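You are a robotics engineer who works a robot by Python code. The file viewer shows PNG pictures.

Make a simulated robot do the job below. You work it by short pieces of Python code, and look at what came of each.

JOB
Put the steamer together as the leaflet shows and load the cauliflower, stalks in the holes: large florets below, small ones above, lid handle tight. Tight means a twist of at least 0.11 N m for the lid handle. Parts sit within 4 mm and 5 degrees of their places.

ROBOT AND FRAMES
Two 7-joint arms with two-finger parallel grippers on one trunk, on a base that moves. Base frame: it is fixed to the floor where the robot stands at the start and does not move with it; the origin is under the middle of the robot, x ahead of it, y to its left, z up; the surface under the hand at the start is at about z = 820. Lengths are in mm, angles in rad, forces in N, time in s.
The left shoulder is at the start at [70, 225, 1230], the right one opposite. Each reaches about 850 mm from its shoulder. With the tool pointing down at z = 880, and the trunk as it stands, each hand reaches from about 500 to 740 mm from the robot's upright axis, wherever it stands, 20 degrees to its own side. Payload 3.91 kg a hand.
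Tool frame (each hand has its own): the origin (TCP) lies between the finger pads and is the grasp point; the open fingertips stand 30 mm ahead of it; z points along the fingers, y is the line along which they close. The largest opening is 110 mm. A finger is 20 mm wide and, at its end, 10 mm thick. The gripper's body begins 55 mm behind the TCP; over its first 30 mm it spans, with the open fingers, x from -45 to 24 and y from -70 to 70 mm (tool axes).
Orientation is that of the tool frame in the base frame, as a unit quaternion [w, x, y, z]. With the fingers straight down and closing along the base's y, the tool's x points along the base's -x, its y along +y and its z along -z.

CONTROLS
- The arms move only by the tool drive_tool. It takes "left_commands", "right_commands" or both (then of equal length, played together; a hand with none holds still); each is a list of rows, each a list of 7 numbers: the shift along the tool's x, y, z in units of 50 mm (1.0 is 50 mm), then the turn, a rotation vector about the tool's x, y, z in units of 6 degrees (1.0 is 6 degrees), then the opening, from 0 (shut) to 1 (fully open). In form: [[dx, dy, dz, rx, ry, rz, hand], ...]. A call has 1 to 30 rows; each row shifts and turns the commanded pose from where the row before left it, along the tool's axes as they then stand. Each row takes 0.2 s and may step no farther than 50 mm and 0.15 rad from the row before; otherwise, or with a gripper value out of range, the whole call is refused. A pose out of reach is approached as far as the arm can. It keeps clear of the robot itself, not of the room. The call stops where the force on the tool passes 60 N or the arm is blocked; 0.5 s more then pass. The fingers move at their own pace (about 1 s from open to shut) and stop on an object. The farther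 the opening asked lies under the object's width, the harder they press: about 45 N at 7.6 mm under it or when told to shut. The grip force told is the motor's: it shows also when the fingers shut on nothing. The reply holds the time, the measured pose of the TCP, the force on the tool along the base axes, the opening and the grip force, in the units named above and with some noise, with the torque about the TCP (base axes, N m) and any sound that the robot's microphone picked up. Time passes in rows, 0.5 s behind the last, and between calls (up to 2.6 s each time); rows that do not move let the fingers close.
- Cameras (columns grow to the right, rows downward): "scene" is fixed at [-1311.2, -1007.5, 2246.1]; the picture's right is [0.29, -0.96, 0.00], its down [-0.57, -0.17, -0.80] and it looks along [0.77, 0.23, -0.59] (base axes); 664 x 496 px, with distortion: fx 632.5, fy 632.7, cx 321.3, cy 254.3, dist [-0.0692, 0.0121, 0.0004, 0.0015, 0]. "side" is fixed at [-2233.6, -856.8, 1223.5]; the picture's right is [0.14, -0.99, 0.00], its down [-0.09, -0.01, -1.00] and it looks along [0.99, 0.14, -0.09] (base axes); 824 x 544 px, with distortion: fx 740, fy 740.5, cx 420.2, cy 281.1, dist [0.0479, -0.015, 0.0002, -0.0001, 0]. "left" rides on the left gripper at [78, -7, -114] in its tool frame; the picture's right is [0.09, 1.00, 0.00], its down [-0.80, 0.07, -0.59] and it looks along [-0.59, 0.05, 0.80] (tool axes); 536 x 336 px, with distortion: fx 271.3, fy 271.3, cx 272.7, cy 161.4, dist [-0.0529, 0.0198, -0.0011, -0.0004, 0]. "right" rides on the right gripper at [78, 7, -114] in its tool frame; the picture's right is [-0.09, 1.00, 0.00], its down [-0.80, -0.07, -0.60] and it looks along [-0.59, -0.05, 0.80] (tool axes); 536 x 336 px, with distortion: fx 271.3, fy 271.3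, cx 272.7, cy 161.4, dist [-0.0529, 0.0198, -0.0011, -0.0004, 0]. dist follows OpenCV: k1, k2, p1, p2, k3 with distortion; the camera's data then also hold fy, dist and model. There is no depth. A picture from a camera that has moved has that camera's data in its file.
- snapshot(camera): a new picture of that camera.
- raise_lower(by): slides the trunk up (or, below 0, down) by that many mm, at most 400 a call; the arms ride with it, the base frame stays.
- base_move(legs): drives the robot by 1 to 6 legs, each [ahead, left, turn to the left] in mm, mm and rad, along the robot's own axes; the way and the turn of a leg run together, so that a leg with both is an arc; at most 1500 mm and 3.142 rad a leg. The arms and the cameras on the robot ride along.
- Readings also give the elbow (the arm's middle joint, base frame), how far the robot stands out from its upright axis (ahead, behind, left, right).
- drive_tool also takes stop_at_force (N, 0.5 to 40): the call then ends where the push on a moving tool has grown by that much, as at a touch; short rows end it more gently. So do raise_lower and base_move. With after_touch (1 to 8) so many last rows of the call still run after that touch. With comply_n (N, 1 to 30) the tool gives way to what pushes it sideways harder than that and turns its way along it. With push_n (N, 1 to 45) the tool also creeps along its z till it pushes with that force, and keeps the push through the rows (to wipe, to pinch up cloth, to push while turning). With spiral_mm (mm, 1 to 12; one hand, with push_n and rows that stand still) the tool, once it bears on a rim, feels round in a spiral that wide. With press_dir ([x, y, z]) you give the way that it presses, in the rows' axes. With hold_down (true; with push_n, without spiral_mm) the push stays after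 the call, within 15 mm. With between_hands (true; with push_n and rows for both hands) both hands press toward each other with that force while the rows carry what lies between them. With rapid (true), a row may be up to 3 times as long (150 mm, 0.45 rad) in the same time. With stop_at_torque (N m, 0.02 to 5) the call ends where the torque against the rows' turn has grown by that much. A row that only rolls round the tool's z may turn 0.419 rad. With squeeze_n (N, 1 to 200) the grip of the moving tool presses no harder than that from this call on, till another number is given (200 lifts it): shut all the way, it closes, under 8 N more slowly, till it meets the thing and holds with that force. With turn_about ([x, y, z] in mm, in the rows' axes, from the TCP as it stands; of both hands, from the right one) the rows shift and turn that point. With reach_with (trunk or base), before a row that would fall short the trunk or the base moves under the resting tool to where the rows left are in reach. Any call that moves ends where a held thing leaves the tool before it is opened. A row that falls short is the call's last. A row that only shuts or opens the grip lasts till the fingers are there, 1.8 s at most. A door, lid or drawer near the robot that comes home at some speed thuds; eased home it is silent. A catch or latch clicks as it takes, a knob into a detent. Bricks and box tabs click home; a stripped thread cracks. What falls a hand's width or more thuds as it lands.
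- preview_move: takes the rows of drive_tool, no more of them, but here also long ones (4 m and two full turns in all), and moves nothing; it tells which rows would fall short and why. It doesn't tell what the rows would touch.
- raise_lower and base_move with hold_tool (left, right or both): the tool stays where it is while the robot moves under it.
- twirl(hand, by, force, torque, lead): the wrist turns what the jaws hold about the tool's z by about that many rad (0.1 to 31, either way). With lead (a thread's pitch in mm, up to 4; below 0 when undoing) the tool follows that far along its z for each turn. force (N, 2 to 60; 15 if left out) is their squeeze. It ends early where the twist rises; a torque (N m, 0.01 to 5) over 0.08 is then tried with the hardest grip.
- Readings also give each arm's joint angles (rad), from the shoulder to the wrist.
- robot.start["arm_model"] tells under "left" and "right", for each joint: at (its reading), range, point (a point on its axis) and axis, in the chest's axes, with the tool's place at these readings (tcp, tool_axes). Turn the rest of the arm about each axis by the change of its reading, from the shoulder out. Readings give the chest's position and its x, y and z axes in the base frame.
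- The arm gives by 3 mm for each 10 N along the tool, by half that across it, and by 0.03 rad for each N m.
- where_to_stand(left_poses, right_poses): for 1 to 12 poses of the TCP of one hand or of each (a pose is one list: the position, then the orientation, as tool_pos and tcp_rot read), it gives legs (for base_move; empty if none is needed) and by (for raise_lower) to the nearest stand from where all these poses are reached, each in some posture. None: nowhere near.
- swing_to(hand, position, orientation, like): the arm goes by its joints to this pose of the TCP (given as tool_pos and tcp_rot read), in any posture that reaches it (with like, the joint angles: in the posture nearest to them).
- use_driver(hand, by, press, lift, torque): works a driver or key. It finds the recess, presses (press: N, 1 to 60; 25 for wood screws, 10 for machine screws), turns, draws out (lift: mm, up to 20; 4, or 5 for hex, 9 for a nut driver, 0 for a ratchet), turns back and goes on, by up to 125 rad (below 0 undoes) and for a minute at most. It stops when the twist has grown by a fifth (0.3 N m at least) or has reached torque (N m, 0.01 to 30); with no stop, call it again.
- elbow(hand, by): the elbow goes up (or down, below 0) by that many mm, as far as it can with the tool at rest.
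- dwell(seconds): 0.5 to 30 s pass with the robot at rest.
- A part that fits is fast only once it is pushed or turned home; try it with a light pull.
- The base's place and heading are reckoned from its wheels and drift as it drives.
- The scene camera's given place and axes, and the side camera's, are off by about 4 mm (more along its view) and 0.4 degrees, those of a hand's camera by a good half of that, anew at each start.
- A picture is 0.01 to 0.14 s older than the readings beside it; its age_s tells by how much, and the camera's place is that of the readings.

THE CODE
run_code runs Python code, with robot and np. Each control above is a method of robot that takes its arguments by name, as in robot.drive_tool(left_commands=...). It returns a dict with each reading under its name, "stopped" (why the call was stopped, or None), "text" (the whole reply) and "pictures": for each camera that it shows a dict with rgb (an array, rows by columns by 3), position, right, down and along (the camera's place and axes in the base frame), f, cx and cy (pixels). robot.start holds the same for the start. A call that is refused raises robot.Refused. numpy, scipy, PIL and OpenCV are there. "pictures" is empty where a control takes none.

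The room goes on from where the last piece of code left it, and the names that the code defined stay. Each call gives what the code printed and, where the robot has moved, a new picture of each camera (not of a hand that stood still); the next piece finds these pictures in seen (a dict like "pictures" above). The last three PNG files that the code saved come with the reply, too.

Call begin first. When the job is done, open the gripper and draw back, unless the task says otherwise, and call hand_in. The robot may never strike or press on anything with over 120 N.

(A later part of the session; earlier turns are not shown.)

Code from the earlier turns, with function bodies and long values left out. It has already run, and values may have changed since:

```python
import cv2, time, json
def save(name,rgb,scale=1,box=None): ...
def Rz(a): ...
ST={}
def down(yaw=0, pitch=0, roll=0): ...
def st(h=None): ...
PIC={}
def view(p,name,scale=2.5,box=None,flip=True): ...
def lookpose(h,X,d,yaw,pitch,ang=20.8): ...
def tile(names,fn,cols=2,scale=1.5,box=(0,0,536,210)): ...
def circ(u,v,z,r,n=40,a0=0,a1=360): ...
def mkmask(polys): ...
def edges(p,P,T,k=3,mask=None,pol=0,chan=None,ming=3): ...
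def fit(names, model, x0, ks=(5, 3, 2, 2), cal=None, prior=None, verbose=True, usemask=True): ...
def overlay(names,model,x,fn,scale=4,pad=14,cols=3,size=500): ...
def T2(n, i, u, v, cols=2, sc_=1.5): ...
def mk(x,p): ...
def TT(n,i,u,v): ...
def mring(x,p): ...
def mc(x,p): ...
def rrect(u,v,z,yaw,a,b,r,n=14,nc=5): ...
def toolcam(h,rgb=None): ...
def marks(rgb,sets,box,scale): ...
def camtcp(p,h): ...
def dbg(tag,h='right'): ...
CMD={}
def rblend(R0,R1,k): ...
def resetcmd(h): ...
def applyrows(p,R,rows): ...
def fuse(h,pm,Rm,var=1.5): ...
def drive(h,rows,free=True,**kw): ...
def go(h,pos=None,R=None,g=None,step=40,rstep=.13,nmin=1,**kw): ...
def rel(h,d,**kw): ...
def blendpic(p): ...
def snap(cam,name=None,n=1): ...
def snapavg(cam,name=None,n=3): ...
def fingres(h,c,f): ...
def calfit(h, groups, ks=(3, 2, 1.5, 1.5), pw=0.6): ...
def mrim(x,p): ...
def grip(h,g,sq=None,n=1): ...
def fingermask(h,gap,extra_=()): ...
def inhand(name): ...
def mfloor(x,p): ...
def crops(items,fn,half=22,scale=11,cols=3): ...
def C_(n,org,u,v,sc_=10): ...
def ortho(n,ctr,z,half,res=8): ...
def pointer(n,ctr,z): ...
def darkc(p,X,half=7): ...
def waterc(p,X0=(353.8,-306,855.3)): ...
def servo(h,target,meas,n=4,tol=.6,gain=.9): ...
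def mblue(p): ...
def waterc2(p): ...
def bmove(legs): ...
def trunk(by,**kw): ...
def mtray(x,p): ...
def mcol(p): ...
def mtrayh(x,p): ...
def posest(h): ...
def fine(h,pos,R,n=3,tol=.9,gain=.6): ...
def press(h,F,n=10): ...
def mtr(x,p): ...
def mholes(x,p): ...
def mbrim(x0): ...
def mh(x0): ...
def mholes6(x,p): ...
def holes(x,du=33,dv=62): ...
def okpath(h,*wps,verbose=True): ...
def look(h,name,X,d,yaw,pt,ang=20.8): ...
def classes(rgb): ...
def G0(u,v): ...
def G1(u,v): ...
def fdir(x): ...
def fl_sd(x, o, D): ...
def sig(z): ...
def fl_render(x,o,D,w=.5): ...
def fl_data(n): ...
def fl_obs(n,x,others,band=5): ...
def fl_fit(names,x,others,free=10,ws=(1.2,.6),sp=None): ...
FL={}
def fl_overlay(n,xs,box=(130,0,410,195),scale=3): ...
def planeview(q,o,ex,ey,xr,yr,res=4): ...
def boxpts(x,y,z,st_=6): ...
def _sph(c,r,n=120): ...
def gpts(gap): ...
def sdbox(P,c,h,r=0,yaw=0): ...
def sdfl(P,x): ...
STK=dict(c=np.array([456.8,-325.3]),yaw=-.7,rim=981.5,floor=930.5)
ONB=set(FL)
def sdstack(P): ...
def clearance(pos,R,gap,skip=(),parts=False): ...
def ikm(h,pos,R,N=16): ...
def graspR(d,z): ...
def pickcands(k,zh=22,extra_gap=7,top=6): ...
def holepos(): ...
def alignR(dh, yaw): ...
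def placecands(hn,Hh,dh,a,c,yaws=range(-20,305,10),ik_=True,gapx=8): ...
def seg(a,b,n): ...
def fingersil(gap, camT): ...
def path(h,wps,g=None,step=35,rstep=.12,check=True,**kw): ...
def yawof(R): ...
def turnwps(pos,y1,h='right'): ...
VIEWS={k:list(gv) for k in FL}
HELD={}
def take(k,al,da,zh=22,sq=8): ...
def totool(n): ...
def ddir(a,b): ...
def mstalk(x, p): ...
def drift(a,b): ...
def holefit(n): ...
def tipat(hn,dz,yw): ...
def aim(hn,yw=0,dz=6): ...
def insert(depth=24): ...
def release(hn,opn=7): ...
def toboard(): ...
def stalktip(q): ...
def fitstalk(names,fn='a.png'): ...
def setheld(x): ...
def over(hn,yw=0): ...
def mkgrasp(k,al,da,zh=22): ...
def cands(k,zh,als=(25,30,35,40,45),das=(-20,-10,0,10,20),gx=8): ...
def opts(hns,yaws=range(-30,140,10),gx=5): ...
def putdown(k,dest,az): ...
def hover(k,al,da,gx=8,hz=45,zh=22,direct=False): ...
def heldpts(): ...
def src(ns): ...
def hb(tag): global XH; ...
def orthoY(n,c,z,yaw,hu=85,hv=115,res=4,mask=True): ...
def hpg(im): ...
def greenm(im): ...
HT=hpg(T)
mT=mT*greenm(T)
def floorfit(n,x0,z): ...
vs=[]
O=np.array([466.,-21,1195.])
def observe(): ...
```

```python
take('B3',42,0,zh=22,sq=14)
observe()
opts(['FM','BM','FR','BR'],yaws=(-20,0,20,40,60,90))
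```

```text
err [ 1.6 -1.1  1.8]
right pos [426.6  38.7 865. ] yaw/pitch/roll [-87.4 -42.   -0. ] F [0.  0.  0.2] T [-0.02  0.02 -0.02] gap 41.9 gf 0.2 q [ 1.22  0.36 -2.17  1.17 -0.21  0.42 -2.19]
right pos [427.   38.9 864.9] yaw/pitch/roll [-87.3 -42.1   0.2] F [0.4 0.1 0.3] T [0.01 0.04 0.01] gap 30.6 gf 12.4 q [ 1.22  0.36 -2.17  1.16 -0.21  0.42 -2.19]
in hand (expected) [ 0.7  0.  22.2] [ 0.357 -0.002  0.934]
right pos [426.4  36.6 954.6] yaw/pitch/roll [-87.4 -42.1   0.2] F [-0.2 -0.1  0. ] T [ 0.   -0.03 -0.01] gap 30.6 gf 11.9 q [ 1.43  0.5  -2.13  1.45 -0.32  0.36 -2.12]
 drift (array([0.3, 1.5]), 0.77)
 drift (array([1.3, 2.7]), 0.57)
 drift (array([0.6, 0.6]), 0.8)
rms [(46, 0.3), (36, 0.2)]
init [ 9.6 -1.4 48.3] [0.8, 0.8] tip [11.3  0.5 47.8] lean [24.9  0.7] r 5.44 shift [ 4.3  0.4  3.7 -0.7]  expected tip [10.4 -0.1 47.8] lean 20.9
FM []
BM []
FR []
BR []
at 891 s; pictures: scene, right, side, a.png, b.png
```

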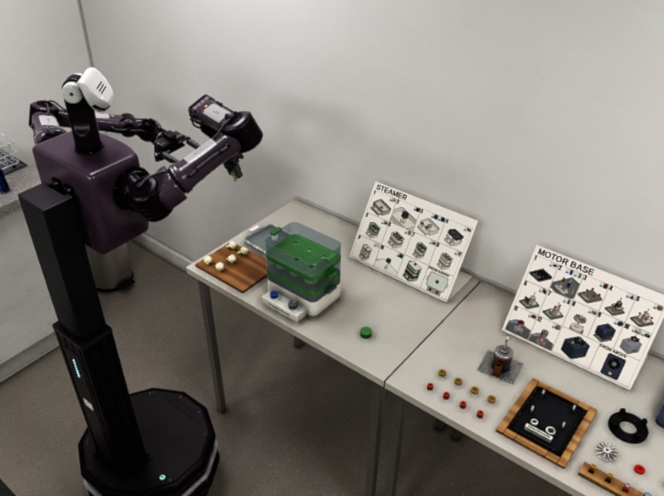

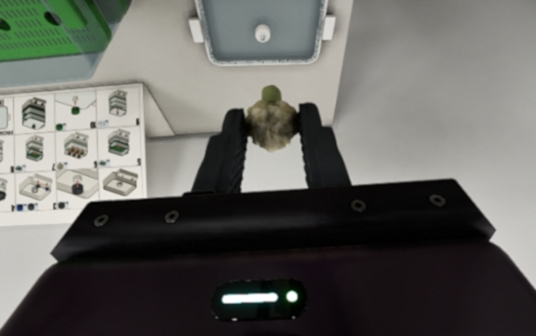

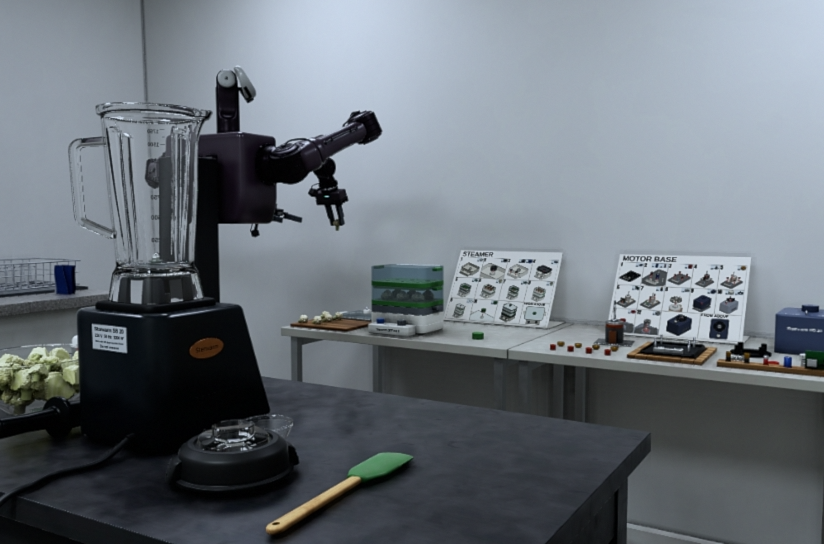

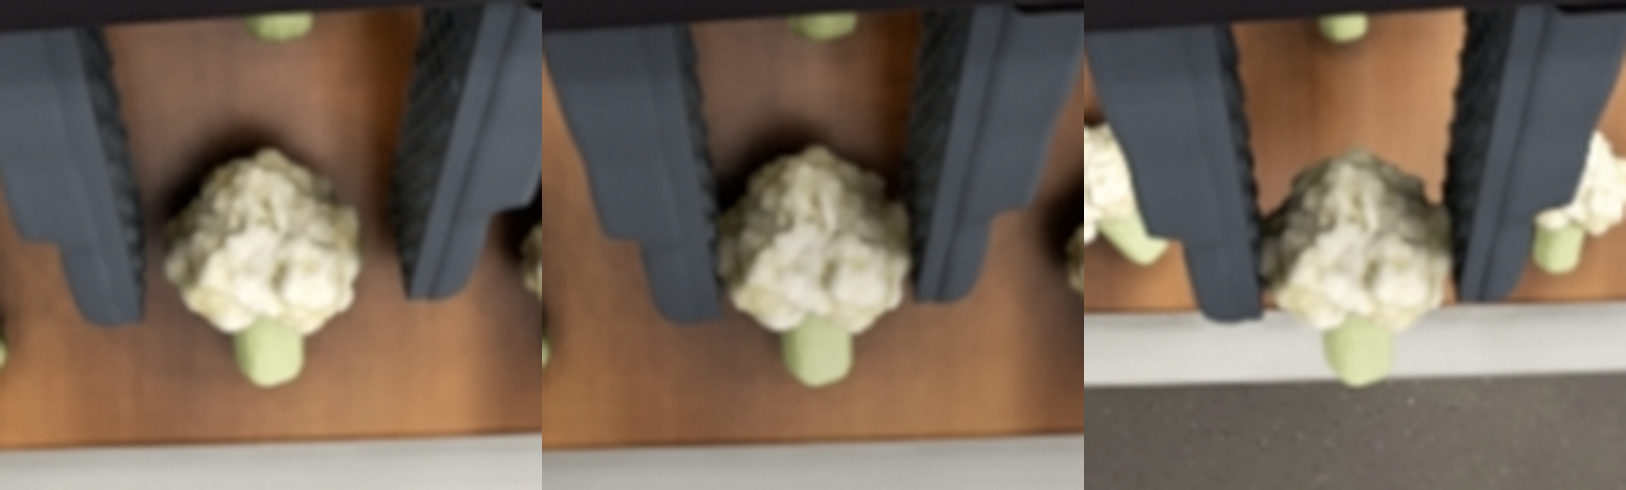

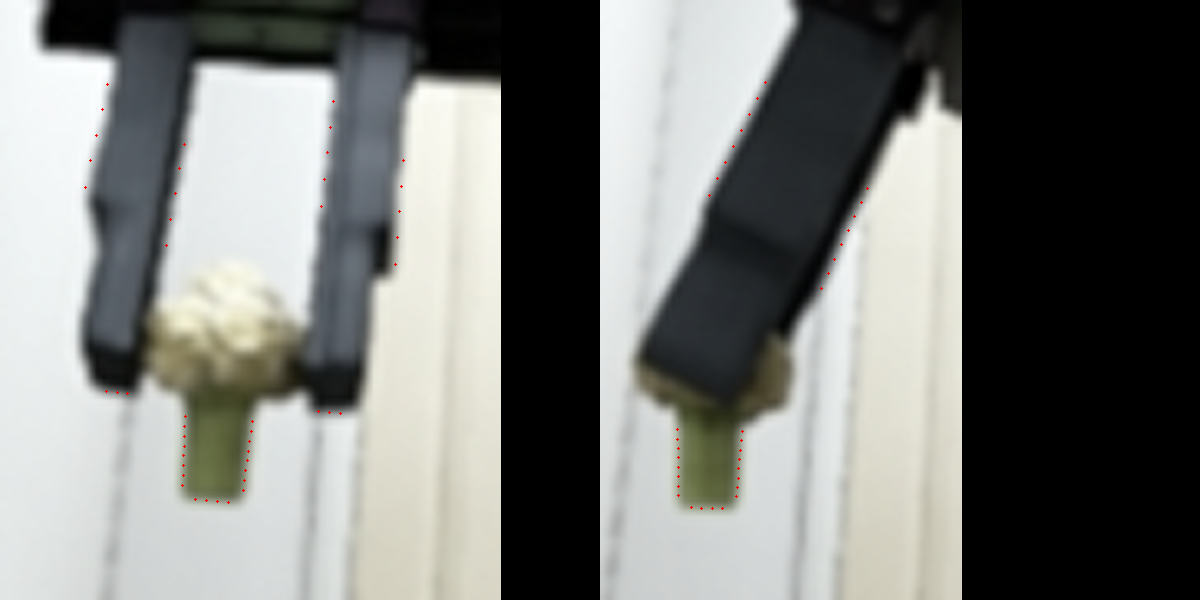

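```python
def stick(): return HELD['T']@HELD['d']-max(np.array([s_*10,0,30])@HELD['d'] for s_ in(-1,1))
def opts(hns,yaws=(-20,0,20,40,60,90),gx=5):
    print('stalk past fingers',round(stick(),1))
    for hn in hns:
        out=[]
        for yw in yaws:
            pos,R=tipat(hn,-(stick()-4),yw);cl=[clearance(pos+[0,0,s_],R,ST['right_finger_gap']+gx) for s_ in(0,10,25)]
            f=min(c[0] for c in cl);b=min(c[1] for c in cl)
            if f[0]>1.5 and b[0]>5: out.append((yw,f,b[0],min(ikm('right',pos+[0,0,s_],R)[0] for s_ in(0,90))))
        print(hn,out)
opts(['FM','BM','FR','BR'])
over('BM',0);tip=aim('BM',0);view(PIC['aim'],'a.png',4,box=(160,15,385,175))
```

```text
stalk past fingers 16.7
FM [(-20, (3.5, 'stack'), 21.8, 0.3), (0, (3.5, 'stack'), 23.8, 0.38), (20, (3.5, 'stack'), 22.7, 0.42), (90, (3.5, 'stack'), 22.0, 0.29)]
BM [(-20, (3.5, 'stack'), 30.5, 0.36), (0, (3.5, 'stack'), 44.4, 0.44), (20, (3.5, 'stack'), 31.7, 0.46), (40, (3.5, 'stack'), 25.1, 0.45), (60, (3.5, 'stack'), 23.2, 0.44), (90, (3.5, 'stack'), 22.8, 0.29)]
FR [(-20, (3.5, 'stack'), 21.8, 0.31), (0, (3.5, 'stack'), 23.8, 0.36), (20, (3.2, 'stack'), 22.8, 0.39), (90, (3.5, 'stack'), 23.8, 0.22)]
BR [(-20, (3.5, 'stack'), 23.1, 0.38), (0, (3.5, 'stack'), 22.8, 0.43), (20, (3.2, 'stack'), 22.6, 0.47), (60, (3.2, 'stack'), 21.9, 0.4), (90, (3.5, 'stack'), 23.4, 0.23)]
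obr->ov [-0.1  0.1] 0.96
clear at seat [(-2.8, 'stack'), (41.6, 'stack')]
rms [(25, 0.51)]
 basket [ 455.5 -326.4] tip [ 488.1 -324.6 1001.1] err [ 0.4 -2.1] drift (array([-0.1,  0.3]), 0.92)
rms [(22, 0.45)]
 basket [ 456.3 -326.2] tip [ 488.7 -325.5 1002.2] err [ 0.6 -1. ] drift (array([-0.1,  0.3]), 0.93)
rms [(21, 0.44)]
 basket [ 457.  -326.7] tip [ 489.9 -327.6 1001.9] err [0.1 0.7] drift (array([-0.1,  0.2]), 0.93)
at 899 s; pictures: scene, right, side, a.png
```

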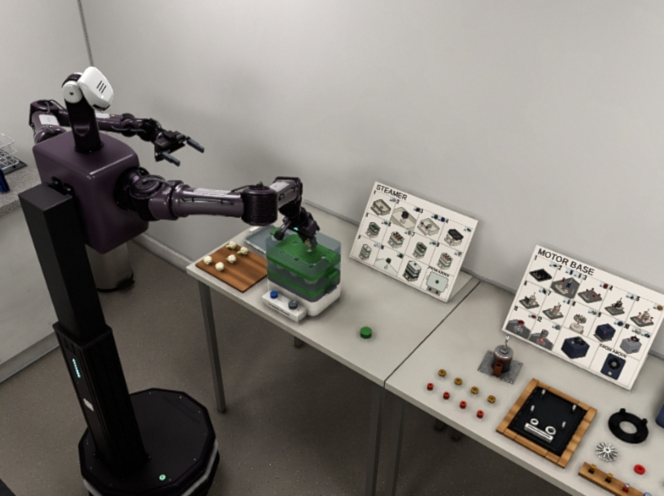

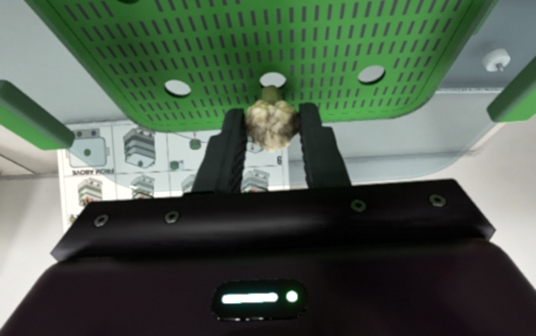

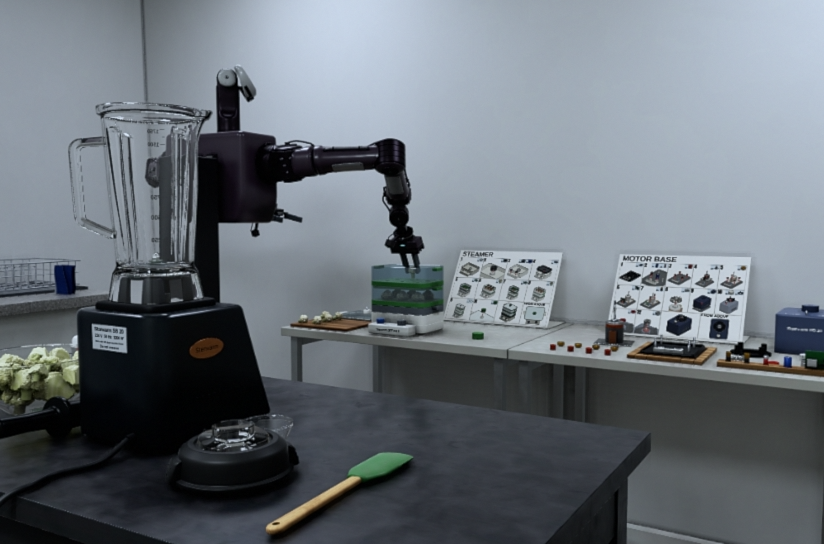

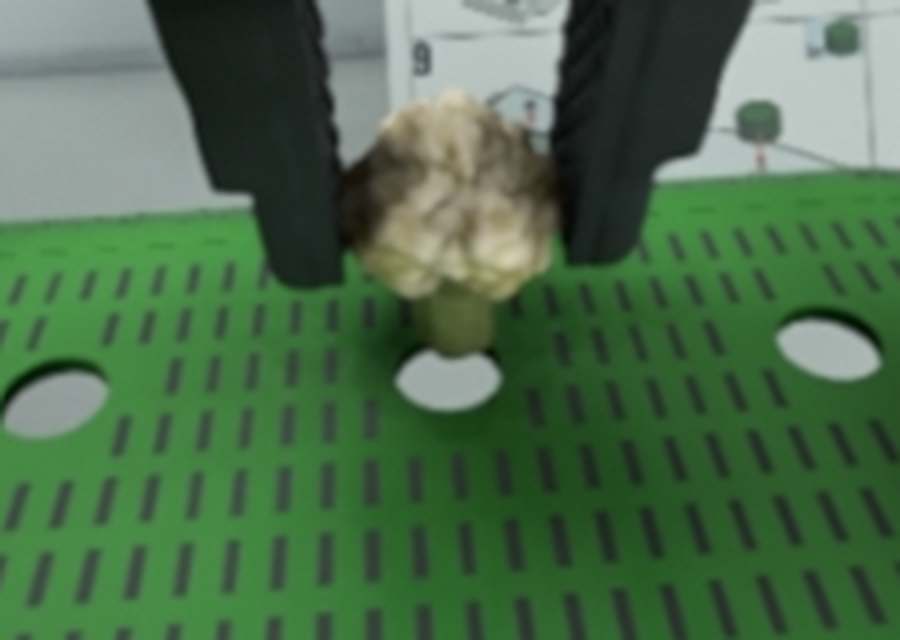

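```python
def slotfit(n,x0=None):
    p=PIC[n];p['mask']=fingermask('right',p['gap'],[heldpts()] if HELD.get('k') else [])
    x0=np.array(STK['c'] if x0 is None else x0)
    A,m=orthoY(n,x0,STK['floor'],STK['yaw'],70,102);k=(m*greenm(A)*mT).astype(np.float32);a=hpg(A)*k
    R=14;sc=np.zeros((2*R+1,2*R+1))
    Tp=np.pad(HT,R)
    num=cv2.matchTemplate(Tp,a,cv2.TM_CCORR);den=np.sqrt(cv2.matchTemplate(Tp*Tp,k,cv2.TM_CCORR)*(a*a).sum());sc=num/den
    j,i=np.unravel_index(sc.argmax(),sc.shape);sp=lambda y0,y1,y2:.5*(y0-y2)/(y0-2*y1+y2)
    dj=j-R+(sp(*sc[j-1:j+2,i]) if 0<j<2*R else 0);di=i-R+(sp(*sc[j,i-1:i+2]) if 0<i<2*R else 0)
    return x0+Rz(np.radians(STK['yaw']))[:2,:2]@np.array([dj,di])/4,float(sc.max())
print(slotfit('aim'),holefit('aim'))
print(floorfit('aim',[456,-326,-.45],995.6))
for n in('us0','us1','us2'): print(slotfit(n))
c,_=slotfit('aim');p=PIC['aim'];t,Rt=p['tool'];tip=t+Rt@HELD['T'];print('err',(holepos()['BM'][:2]+c-STK['c'])-tip[:2])
overlay(['aim'],lambda x,p:mholes([x[0],x[1],STK['floor'],STK['yaw'],33,62,7.8],p)[3:]+mholes([x[0],x[1],STK['floor'],STK['yaw'],33,62,7.8],p)[:3]+[(*circ(*tip,5.5,16),{})],c,'a.png',size=1400)
```

```text
rms [(21, 0.44)]
(array([ 456.445, -326.428]), 0.8828915953636169) [ 456.989 -326.704]
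(array([ 456.459, -326.426,   -0.483]), np.float64(0.8830803632736206))
(array([ 455.597, -325.293]), 0.8290079832077026)
(array([ 455.417, -325.385]), 0.8556853532791138)
(array([ 455.993, -325.372]), 0.8766157627105713)
err [-0.434  0.926]
at 899 s; pictures: a.png
```

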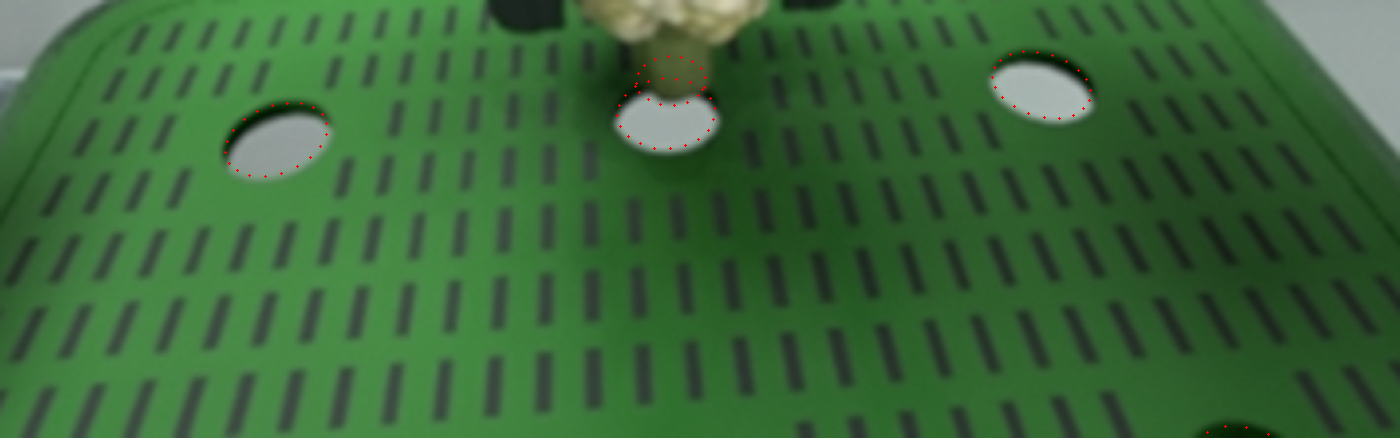

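```python
def holefit(n):
    c,s_=slotfit(n)
    if s_<.55: raise RuntimeError('weak slot fit %.2f'%s_)
    return c
rel('right',(-.2,.5,0))
dp=insert(20)
if dp>12.5: release('BM',7)
else: view(PIC['ins'],'a.png',4,box=(160,15,385,175))
```

```text
>> stopped in row 20 (right hand): the force on the tool changed by as much as was asked; the commanded pose now lies on the row's line, as far along as the tool got
right pos [ 478.8 -327.4 1029. ] yaw/pitch/roll [ 0.2 24.9 -0.9] F [ 0.3  0.3 -0.3] T [ 0.01 -0.01  0.03] gap 30.6 gf 11.7 q [ 1.73  1.16 -2.13  1.71 -0.77 -0.22  2.05]
tip depth 15.3 drift (array([-0.2,  0.6]), 0.87)
after release drift (array([-0.1, -2.4]), 0.93)
right pos [ 478.7 -327.5 1029.2] yaw/pitch/roll [ 0.2 24.9 -0.9] F [-0.  -1.3  0.5] T [-0.02  0.02  0.  ] gap 37.4 gf 0.1 q [ 1.73  1.16 -2.13  1.71 -0.77 -0.22  2.05]
at 908 s; pictures: scene, right, side, a.png
```

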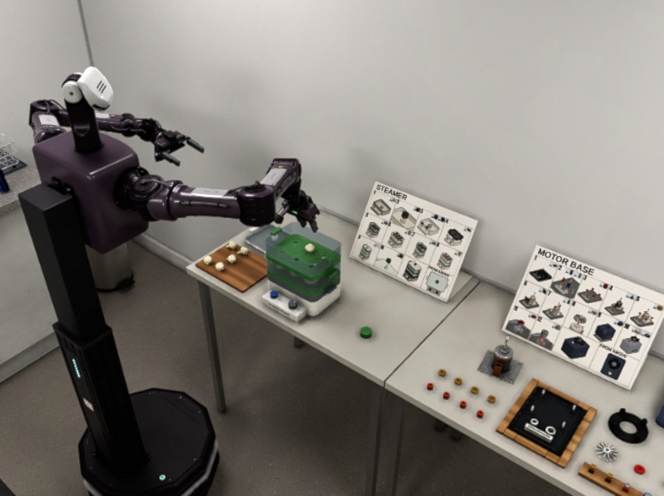

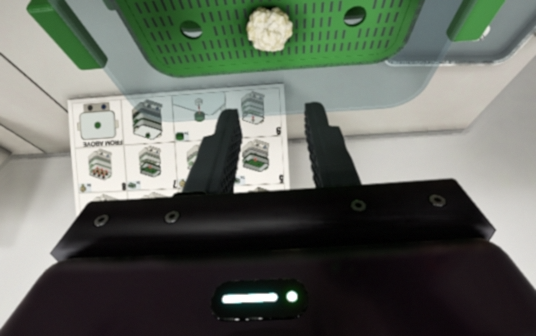

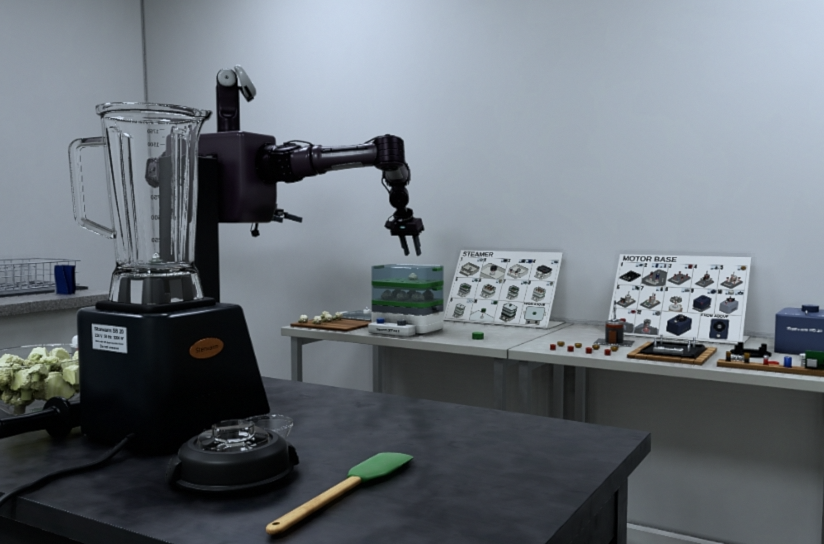

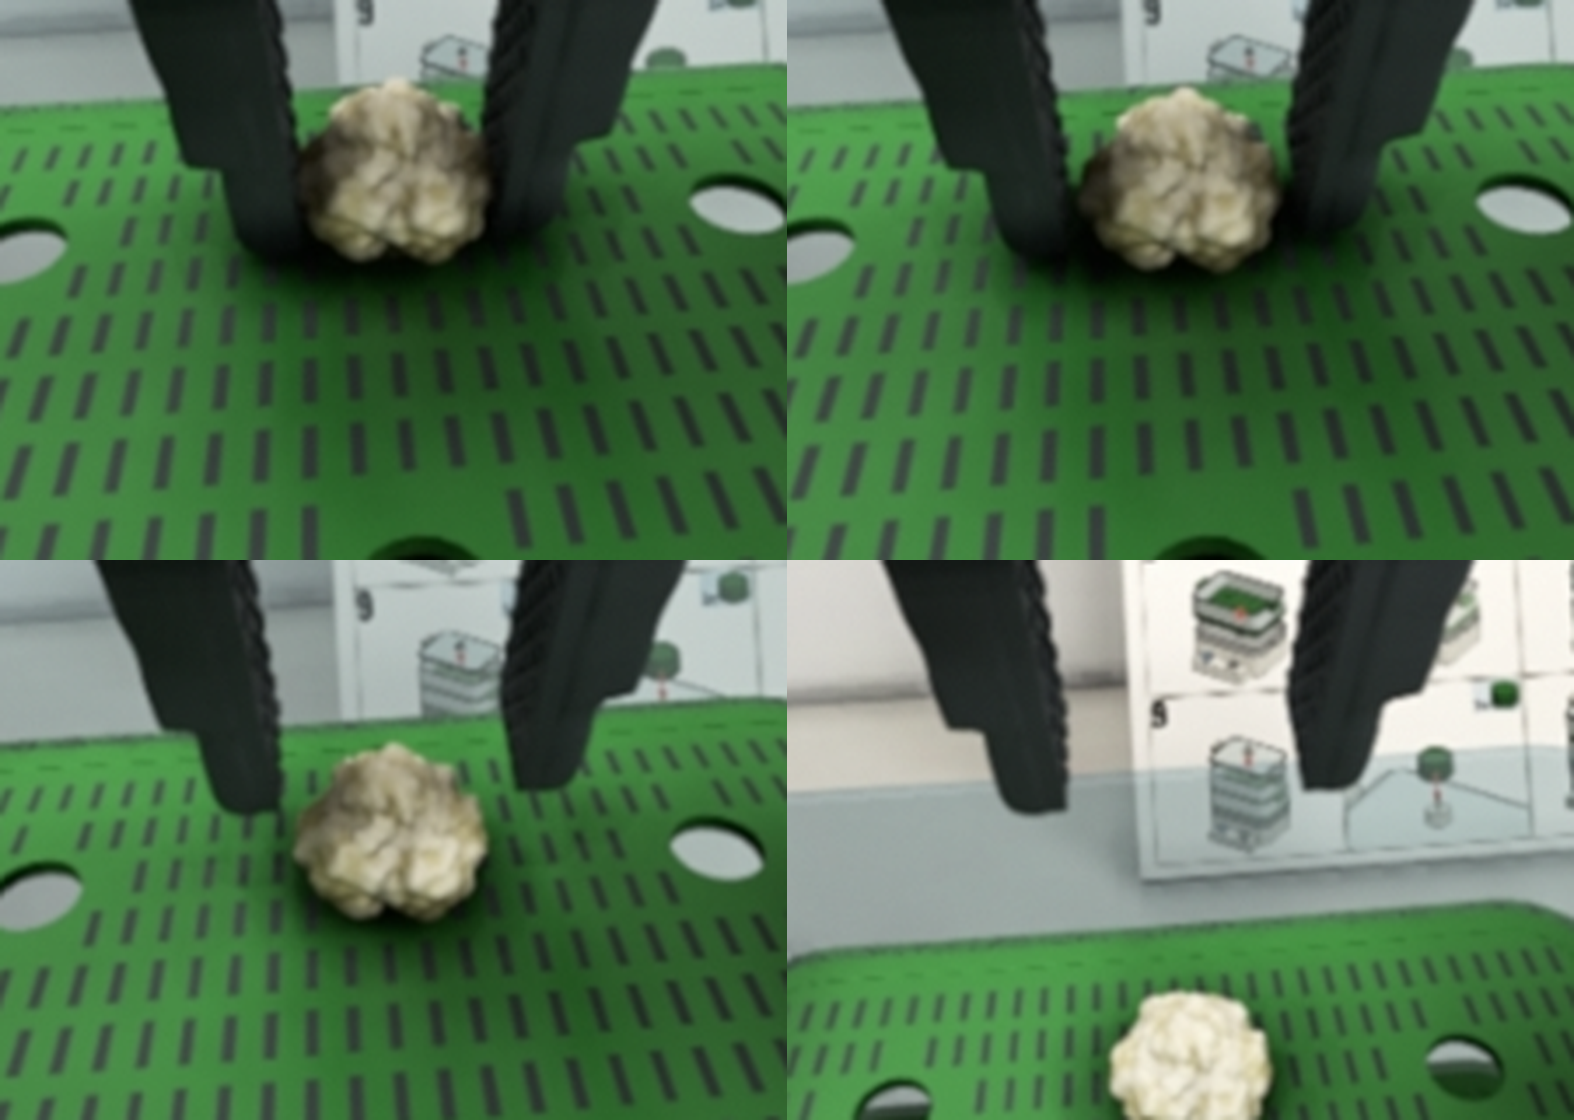

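```python
toboard();n=hover('A3',41,0,zh=22,gx=9)
take('A3',41,0,zh=22,sq=14)
observe();opts(['BR','BL'],yaws=(-20,0,20))
```

```text
clear [(2.3, 'board'), (22.3, 'C2')] beta 18.7
A3 [364.8  58.4 846.9  89.2  28.5  16.6  13.6  27.7   6.3   0.1] change [-1.1  0.4 -1.1 -1.8 -1.8]
right pos [366.6  42.6 907.3] yaw/pitch/roll [-88.4 -41.2  -0.2] F [ 0.6 -0.7 -0.3] T [-0.01 -0.    0.01] gap 41.3 gf 0.0 q [ 1.34  0.51 -2.18  1.56 -0.24  0.2  -2.14]
err [ 0.7  0.7 -0.7]
right pos [363.4  42.5 862.2] yaw/pitch/roll [-90.7 -41.3   0.1] F [ 0.8 -0.   0.6] T [0. 0. 0.] gap 41.3 gf 0.1 q [ 1.22  0.46 -2.19  1.44 -0.17  0.19 -2.16]
right pos [363.5  43.  862. ] yaw/pitch/roll [-90.6 -40.8   0. ] F [ 1.2 -0.6  3.1] T [ 0.05 -0.04  0.  ] gap 30.2 gf 12.0 q [ 1.22  0.46 -2.19  1.44 -0.18  0.18 -2.16]
in hand (expected) [ 1.9  0.  21.3] [0.345 0.001 0.938]
right pos [364.1  41.7 952.5] yaw/pitch/roll [-90.7 -40.7  -0. ] F [-0.5 -0.7  0.2] T [ 0.01 -0.02 -0.03] gap 30.2 gf 11.7 q [ 1.42  0.59 -2.14  1.71 -0.31  0.13 -2.08]
 drift (array([0.1, 1.6]), 0.77)
 drift (array([1.2, 2.7]), 0.55)
 drift (array([0.7, 0.3]), 0.79)
rms [(46, 0.27), (36, 0.16)]
init [13.3  1.1 44.8] [0.3, 0.3] tip [13.4  1.  46. ] lean [25.8  1.8] r 5.47 shift [2.1 0.4 2.  1.2]  expected tip [11.5  0.  47.2] lean 20.2
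stalk past fingers 16.0
BR [(-20, (3.0, 'stack'), 23.2, 0.39), (0, (3.0, 'stack'), 22.6, 0.46), (20, (3.0, 'stack'), 22.0, 0.45)]
BL [(-20, (2.8, 'stack'), 20.7, 0.27), (0, (3.0, 'stack'), 20.3, 0.44), (20, (3.0, 'stack'), 19.8, 0.52)]
at 941 s; pictures: scene, right, side, c.png, a.png, b.png
```

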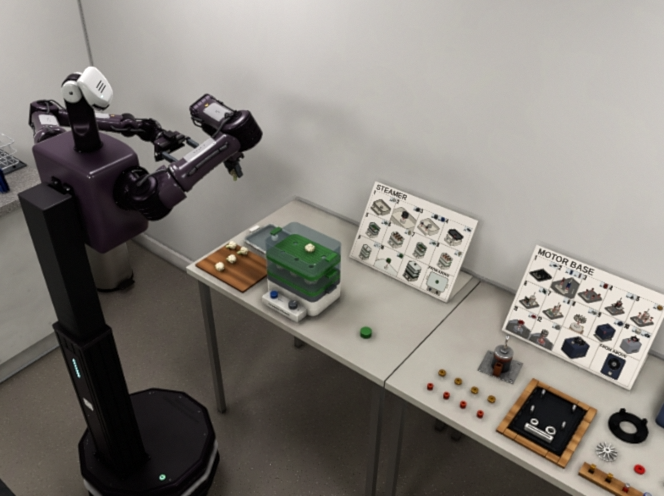

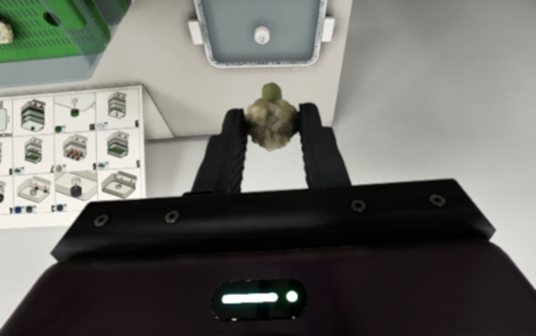

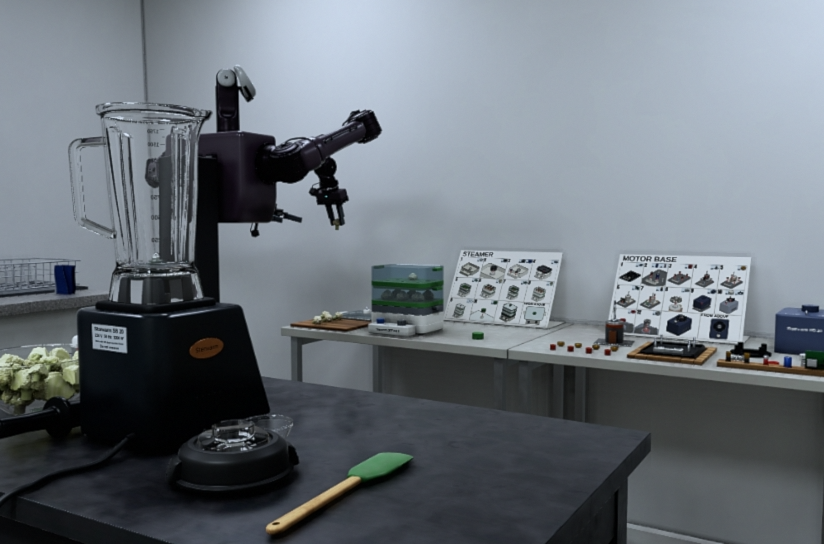

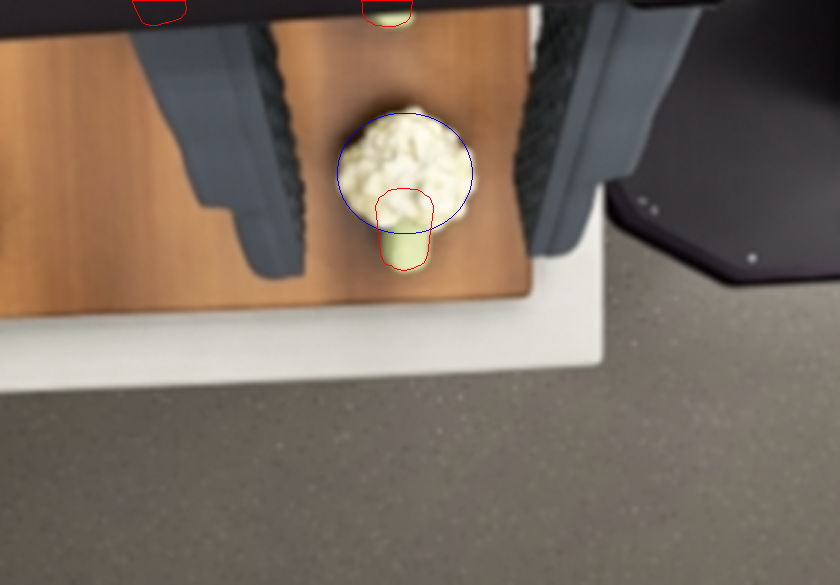

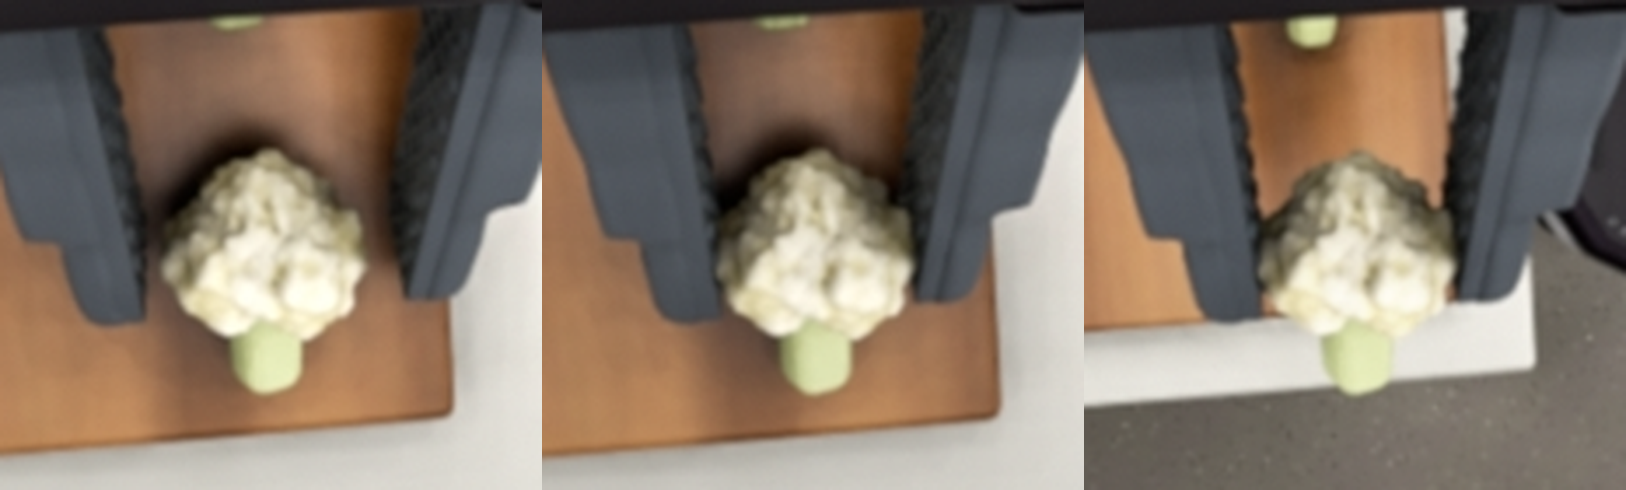

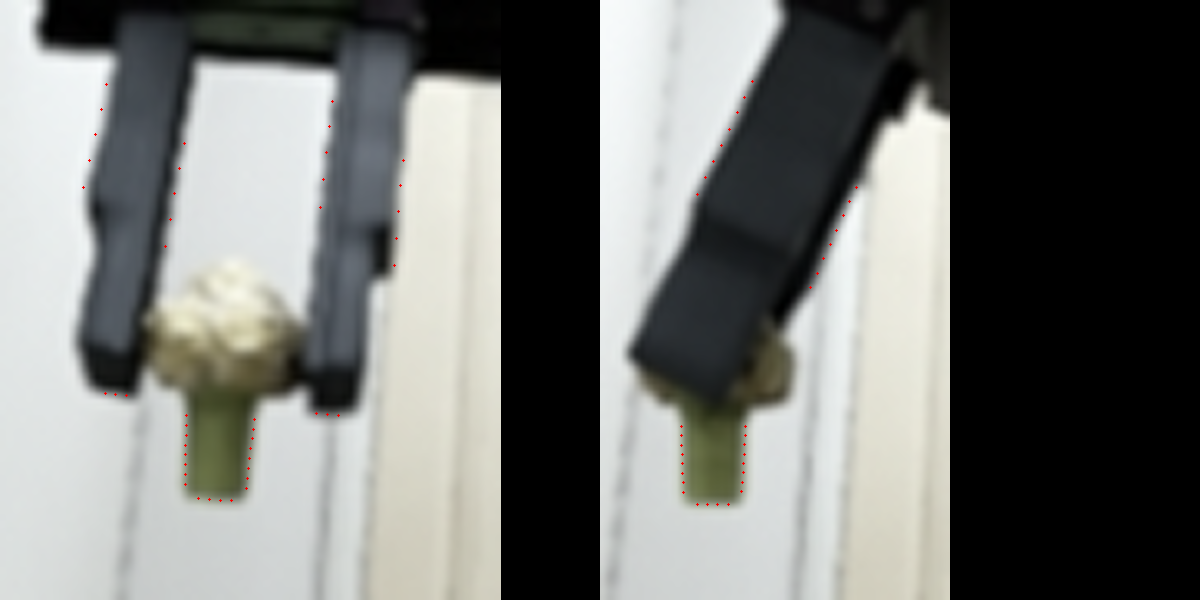

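```python
def place(hn,yw=0,dz=6):
    over(hn,yw);aim(hn,yw,dz)
    dp=insert(20)
    if dp>11.5: release(hn,7)
    else: view(PIC['ins'],'a.png',4,box=(160,15,385,175));print('NOT RELEASED')
place('BR')
```

```text
obr->ov [-0.1  0.2] 0.96
clear at seat [(-4.1, 'stack'), (15.8, 'stack')]
 basket [ 456.5 -326.2] tip [ 489.3 -387.6 1000.7] err [-0.4 -0.8] drift (array([-0.1,  0.3]), 0.93)
  >> stopped in row 19 (right hand): the force on the tool changed by as much as was asked; the commanded pose now lies on the row's line, as far along as the tool got
right pos [ 480.3 -386.9 1028.6] yaw/pitch/roll [ 0.6 25.9 -2. ] F [0.5 0.  0.2] T [0.   0.02 0.02] gap 30.2 gf 12.2 q [ 1.73  1.24 -2.14  1.63 -0.73 -0.16  1.91]
tip depth 14.6 drift (array([-0.2,  0.5]), 0.9)
after release drift (array([-0.4, -4.2]), 0.91)
right pos [ 480.2 -387.1 1028.7] yaw/pitch/roll [ 0.6 25.8 -1.9] F [-0.8 -0.6 -0.6] T [ 0.02 -0.02 -0.01] gap 37.3 gf 0.2 q [ 1.73  1.24 -2.14  1.63 -0.73 -0.16  1.91]
at 958 s; pictures: scene, right, side, a.png
```

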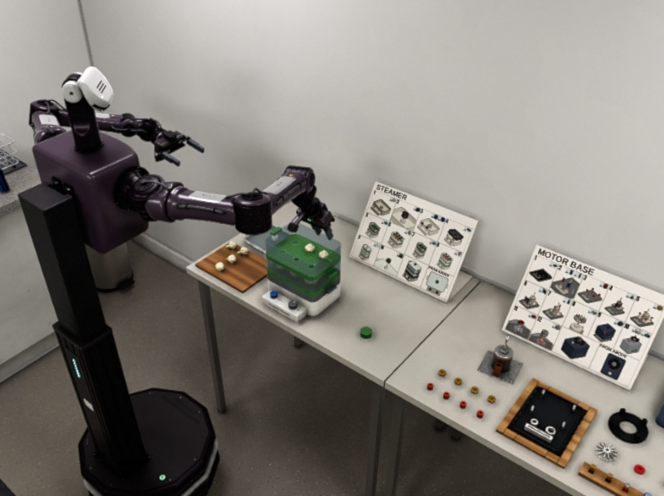

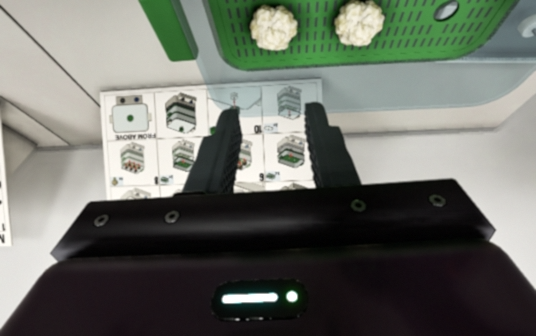

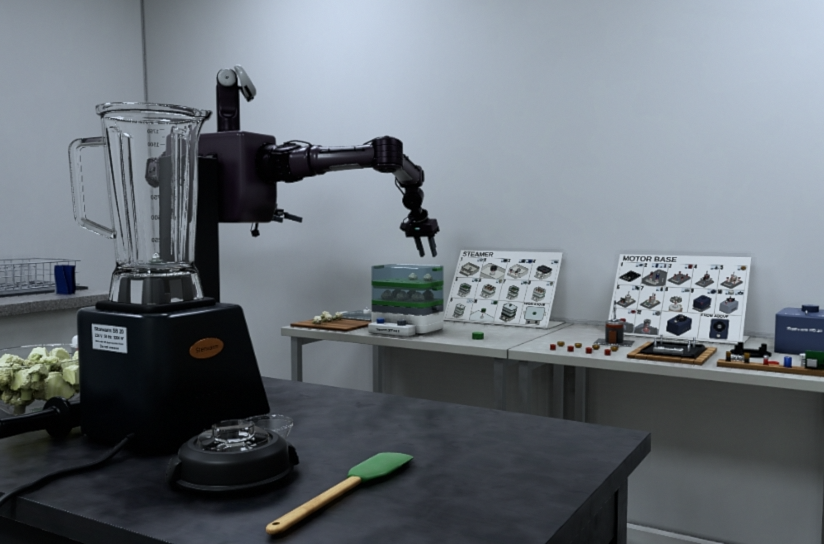

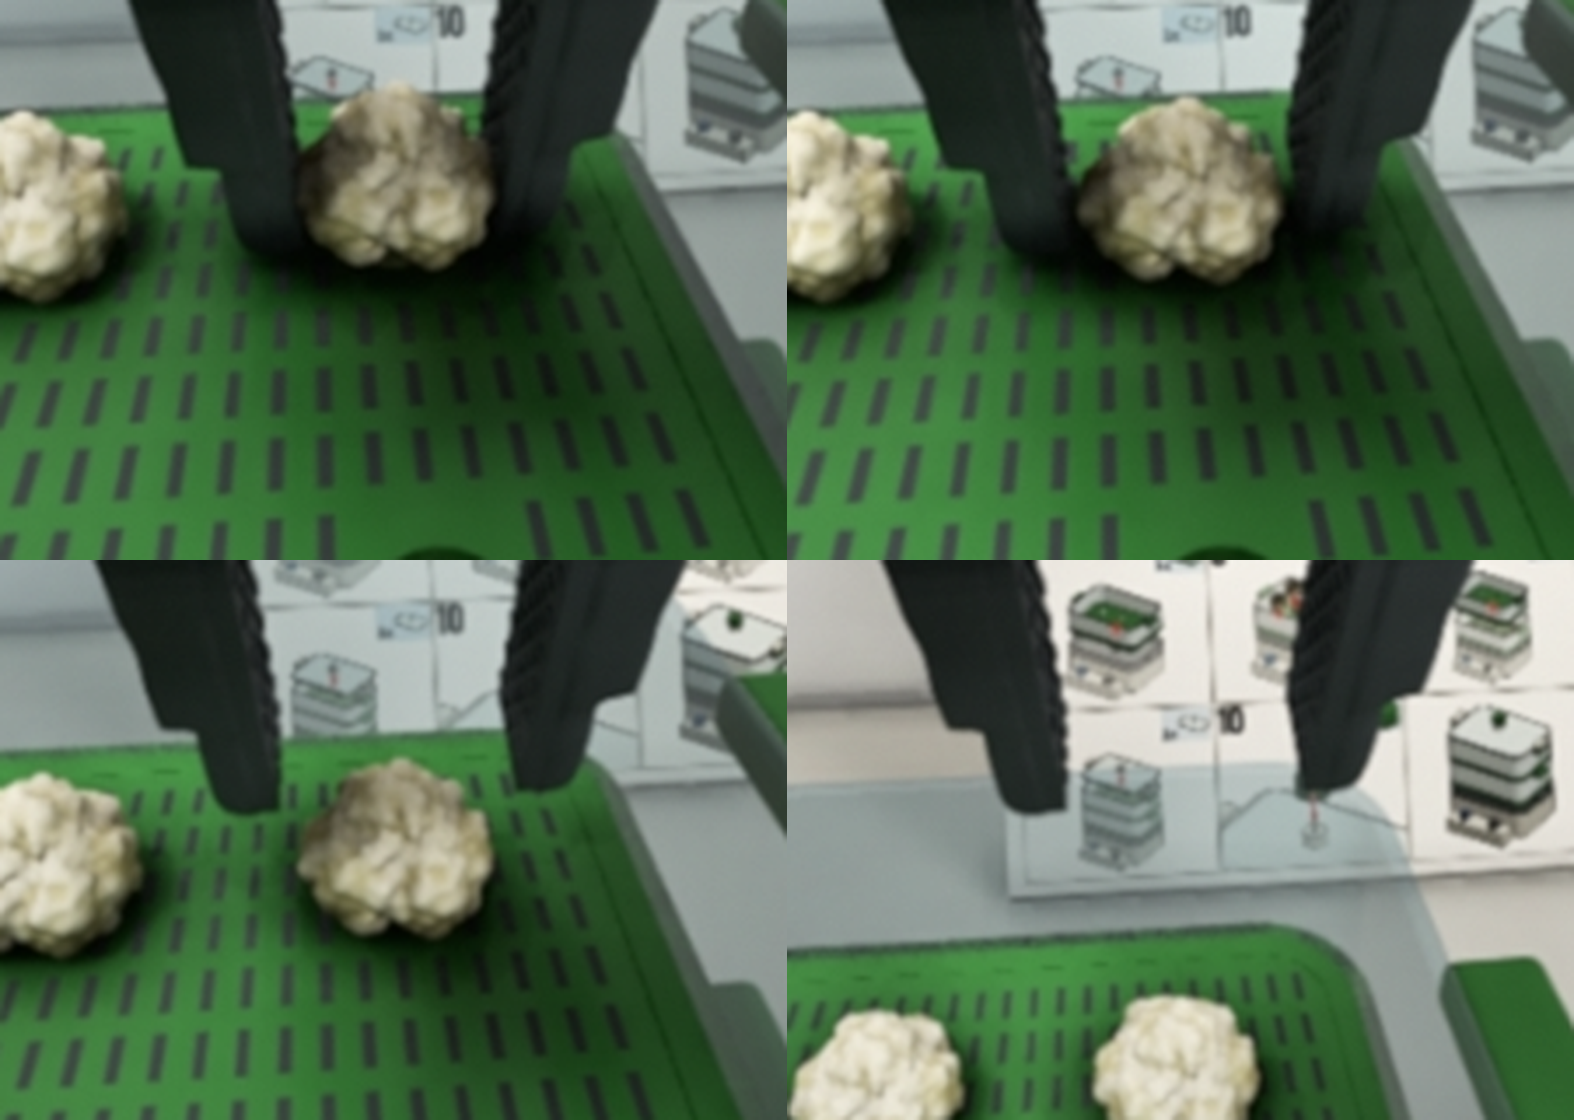

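```python
toboard();n=hover('C2',40,0,zh=22.5,gx=9)
take('C2',40,0,zh=22.5,sq=14)
observe();opts(['FM','BL'],yaws=(-20,0,20))
```

```text
clear [(3.0, 'board'), (35.5, 'stack')] beta 21.7
C2 [365.9  -4.1 848.2  86.1  28.4  16.3  13.4  27.8   6.2   0.1] change [-0.2  0.2 -0.1 -0.7  0.1]
right pos [363.7 -20.1 908.4] yaw/pitch/roll [-92.6 -39.9   0. ] F [-0.4 -0.2 -0.1] T [0.03 0.03 0.  ] gap 41.5 gf 0.0 q [ 1.36  0.69 -2.21  1.65 -0.24  0.19 -2.18]
err [0.8 0.5 0.8]
right pos [364.6 -19.9 863.4] yaw/pitch/roll [-93.8 -39.9  -0.1] F [-0.2 -0.2  0.2] T [ 0.02 -0.04  0.04] gap 41.5 gf 0.1 q [ 1.25  0.62 -2.2   1.52 -0.18  0.2  -2.2 ]
right pos [364.3 -20.  863.4] yaw/pitch/roll [-93.8 -40.   -0.2] F [-0.3 -0.5  0.5] T [ 0.    0.   -0.01] gap 30.2 gf 11.6 q [ 1.25  0.62 -2.2   1.52 -0.17  0.2  -2.21]
in hand (expected) [ 2.3  0.  21.5] [0.369 0.003 0.929]
right pos [365.6 -21.2 955.9] yaw/pitch/roll [-93.9 -39.9   0. ] F [-0.4 -0.9 -0.3] T [0.   0.02 0.02] gap 30.2 gf 11.7 q [ 1.44  0.76 -2.17  1.77 -0.31  0.16 -2.14]
 drift (array([0.1, 1.8]), 0.75)
 drift (array([1.1, 2.8]), 0.55)
 drift (array([0.6, 0.8]), 0.74)
rms [(46, 0.27), (36, 0.16)]
init [12.2  0.4 47.7] [0.4, 0.4] tip [13.5  0.4 47.7] lean [26.6  0.6] r 5.46 shift [2.6 0.1 3.4 0.1]  expected tip [12.5  0.1 47.3] lean 21.7
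stalk past fingers 17.4
FM [(-20, (3.6, 'stack'), 20.3, 0.3), (0, (3.6, 'stack'), 22.6, 0.4), (20, (3.6, 'stack'), 21.1, 0.46)]
BL [(-20, (3.0, 'stack'), 20.6, 0.28), (0, (3.6, 'stack'), 20.4, 0.46), (20, (3.6, 'stack'), 20.3, 0.53)]
at 990 s; pictures: scene, right, side, c.png, a.png, b.png
```

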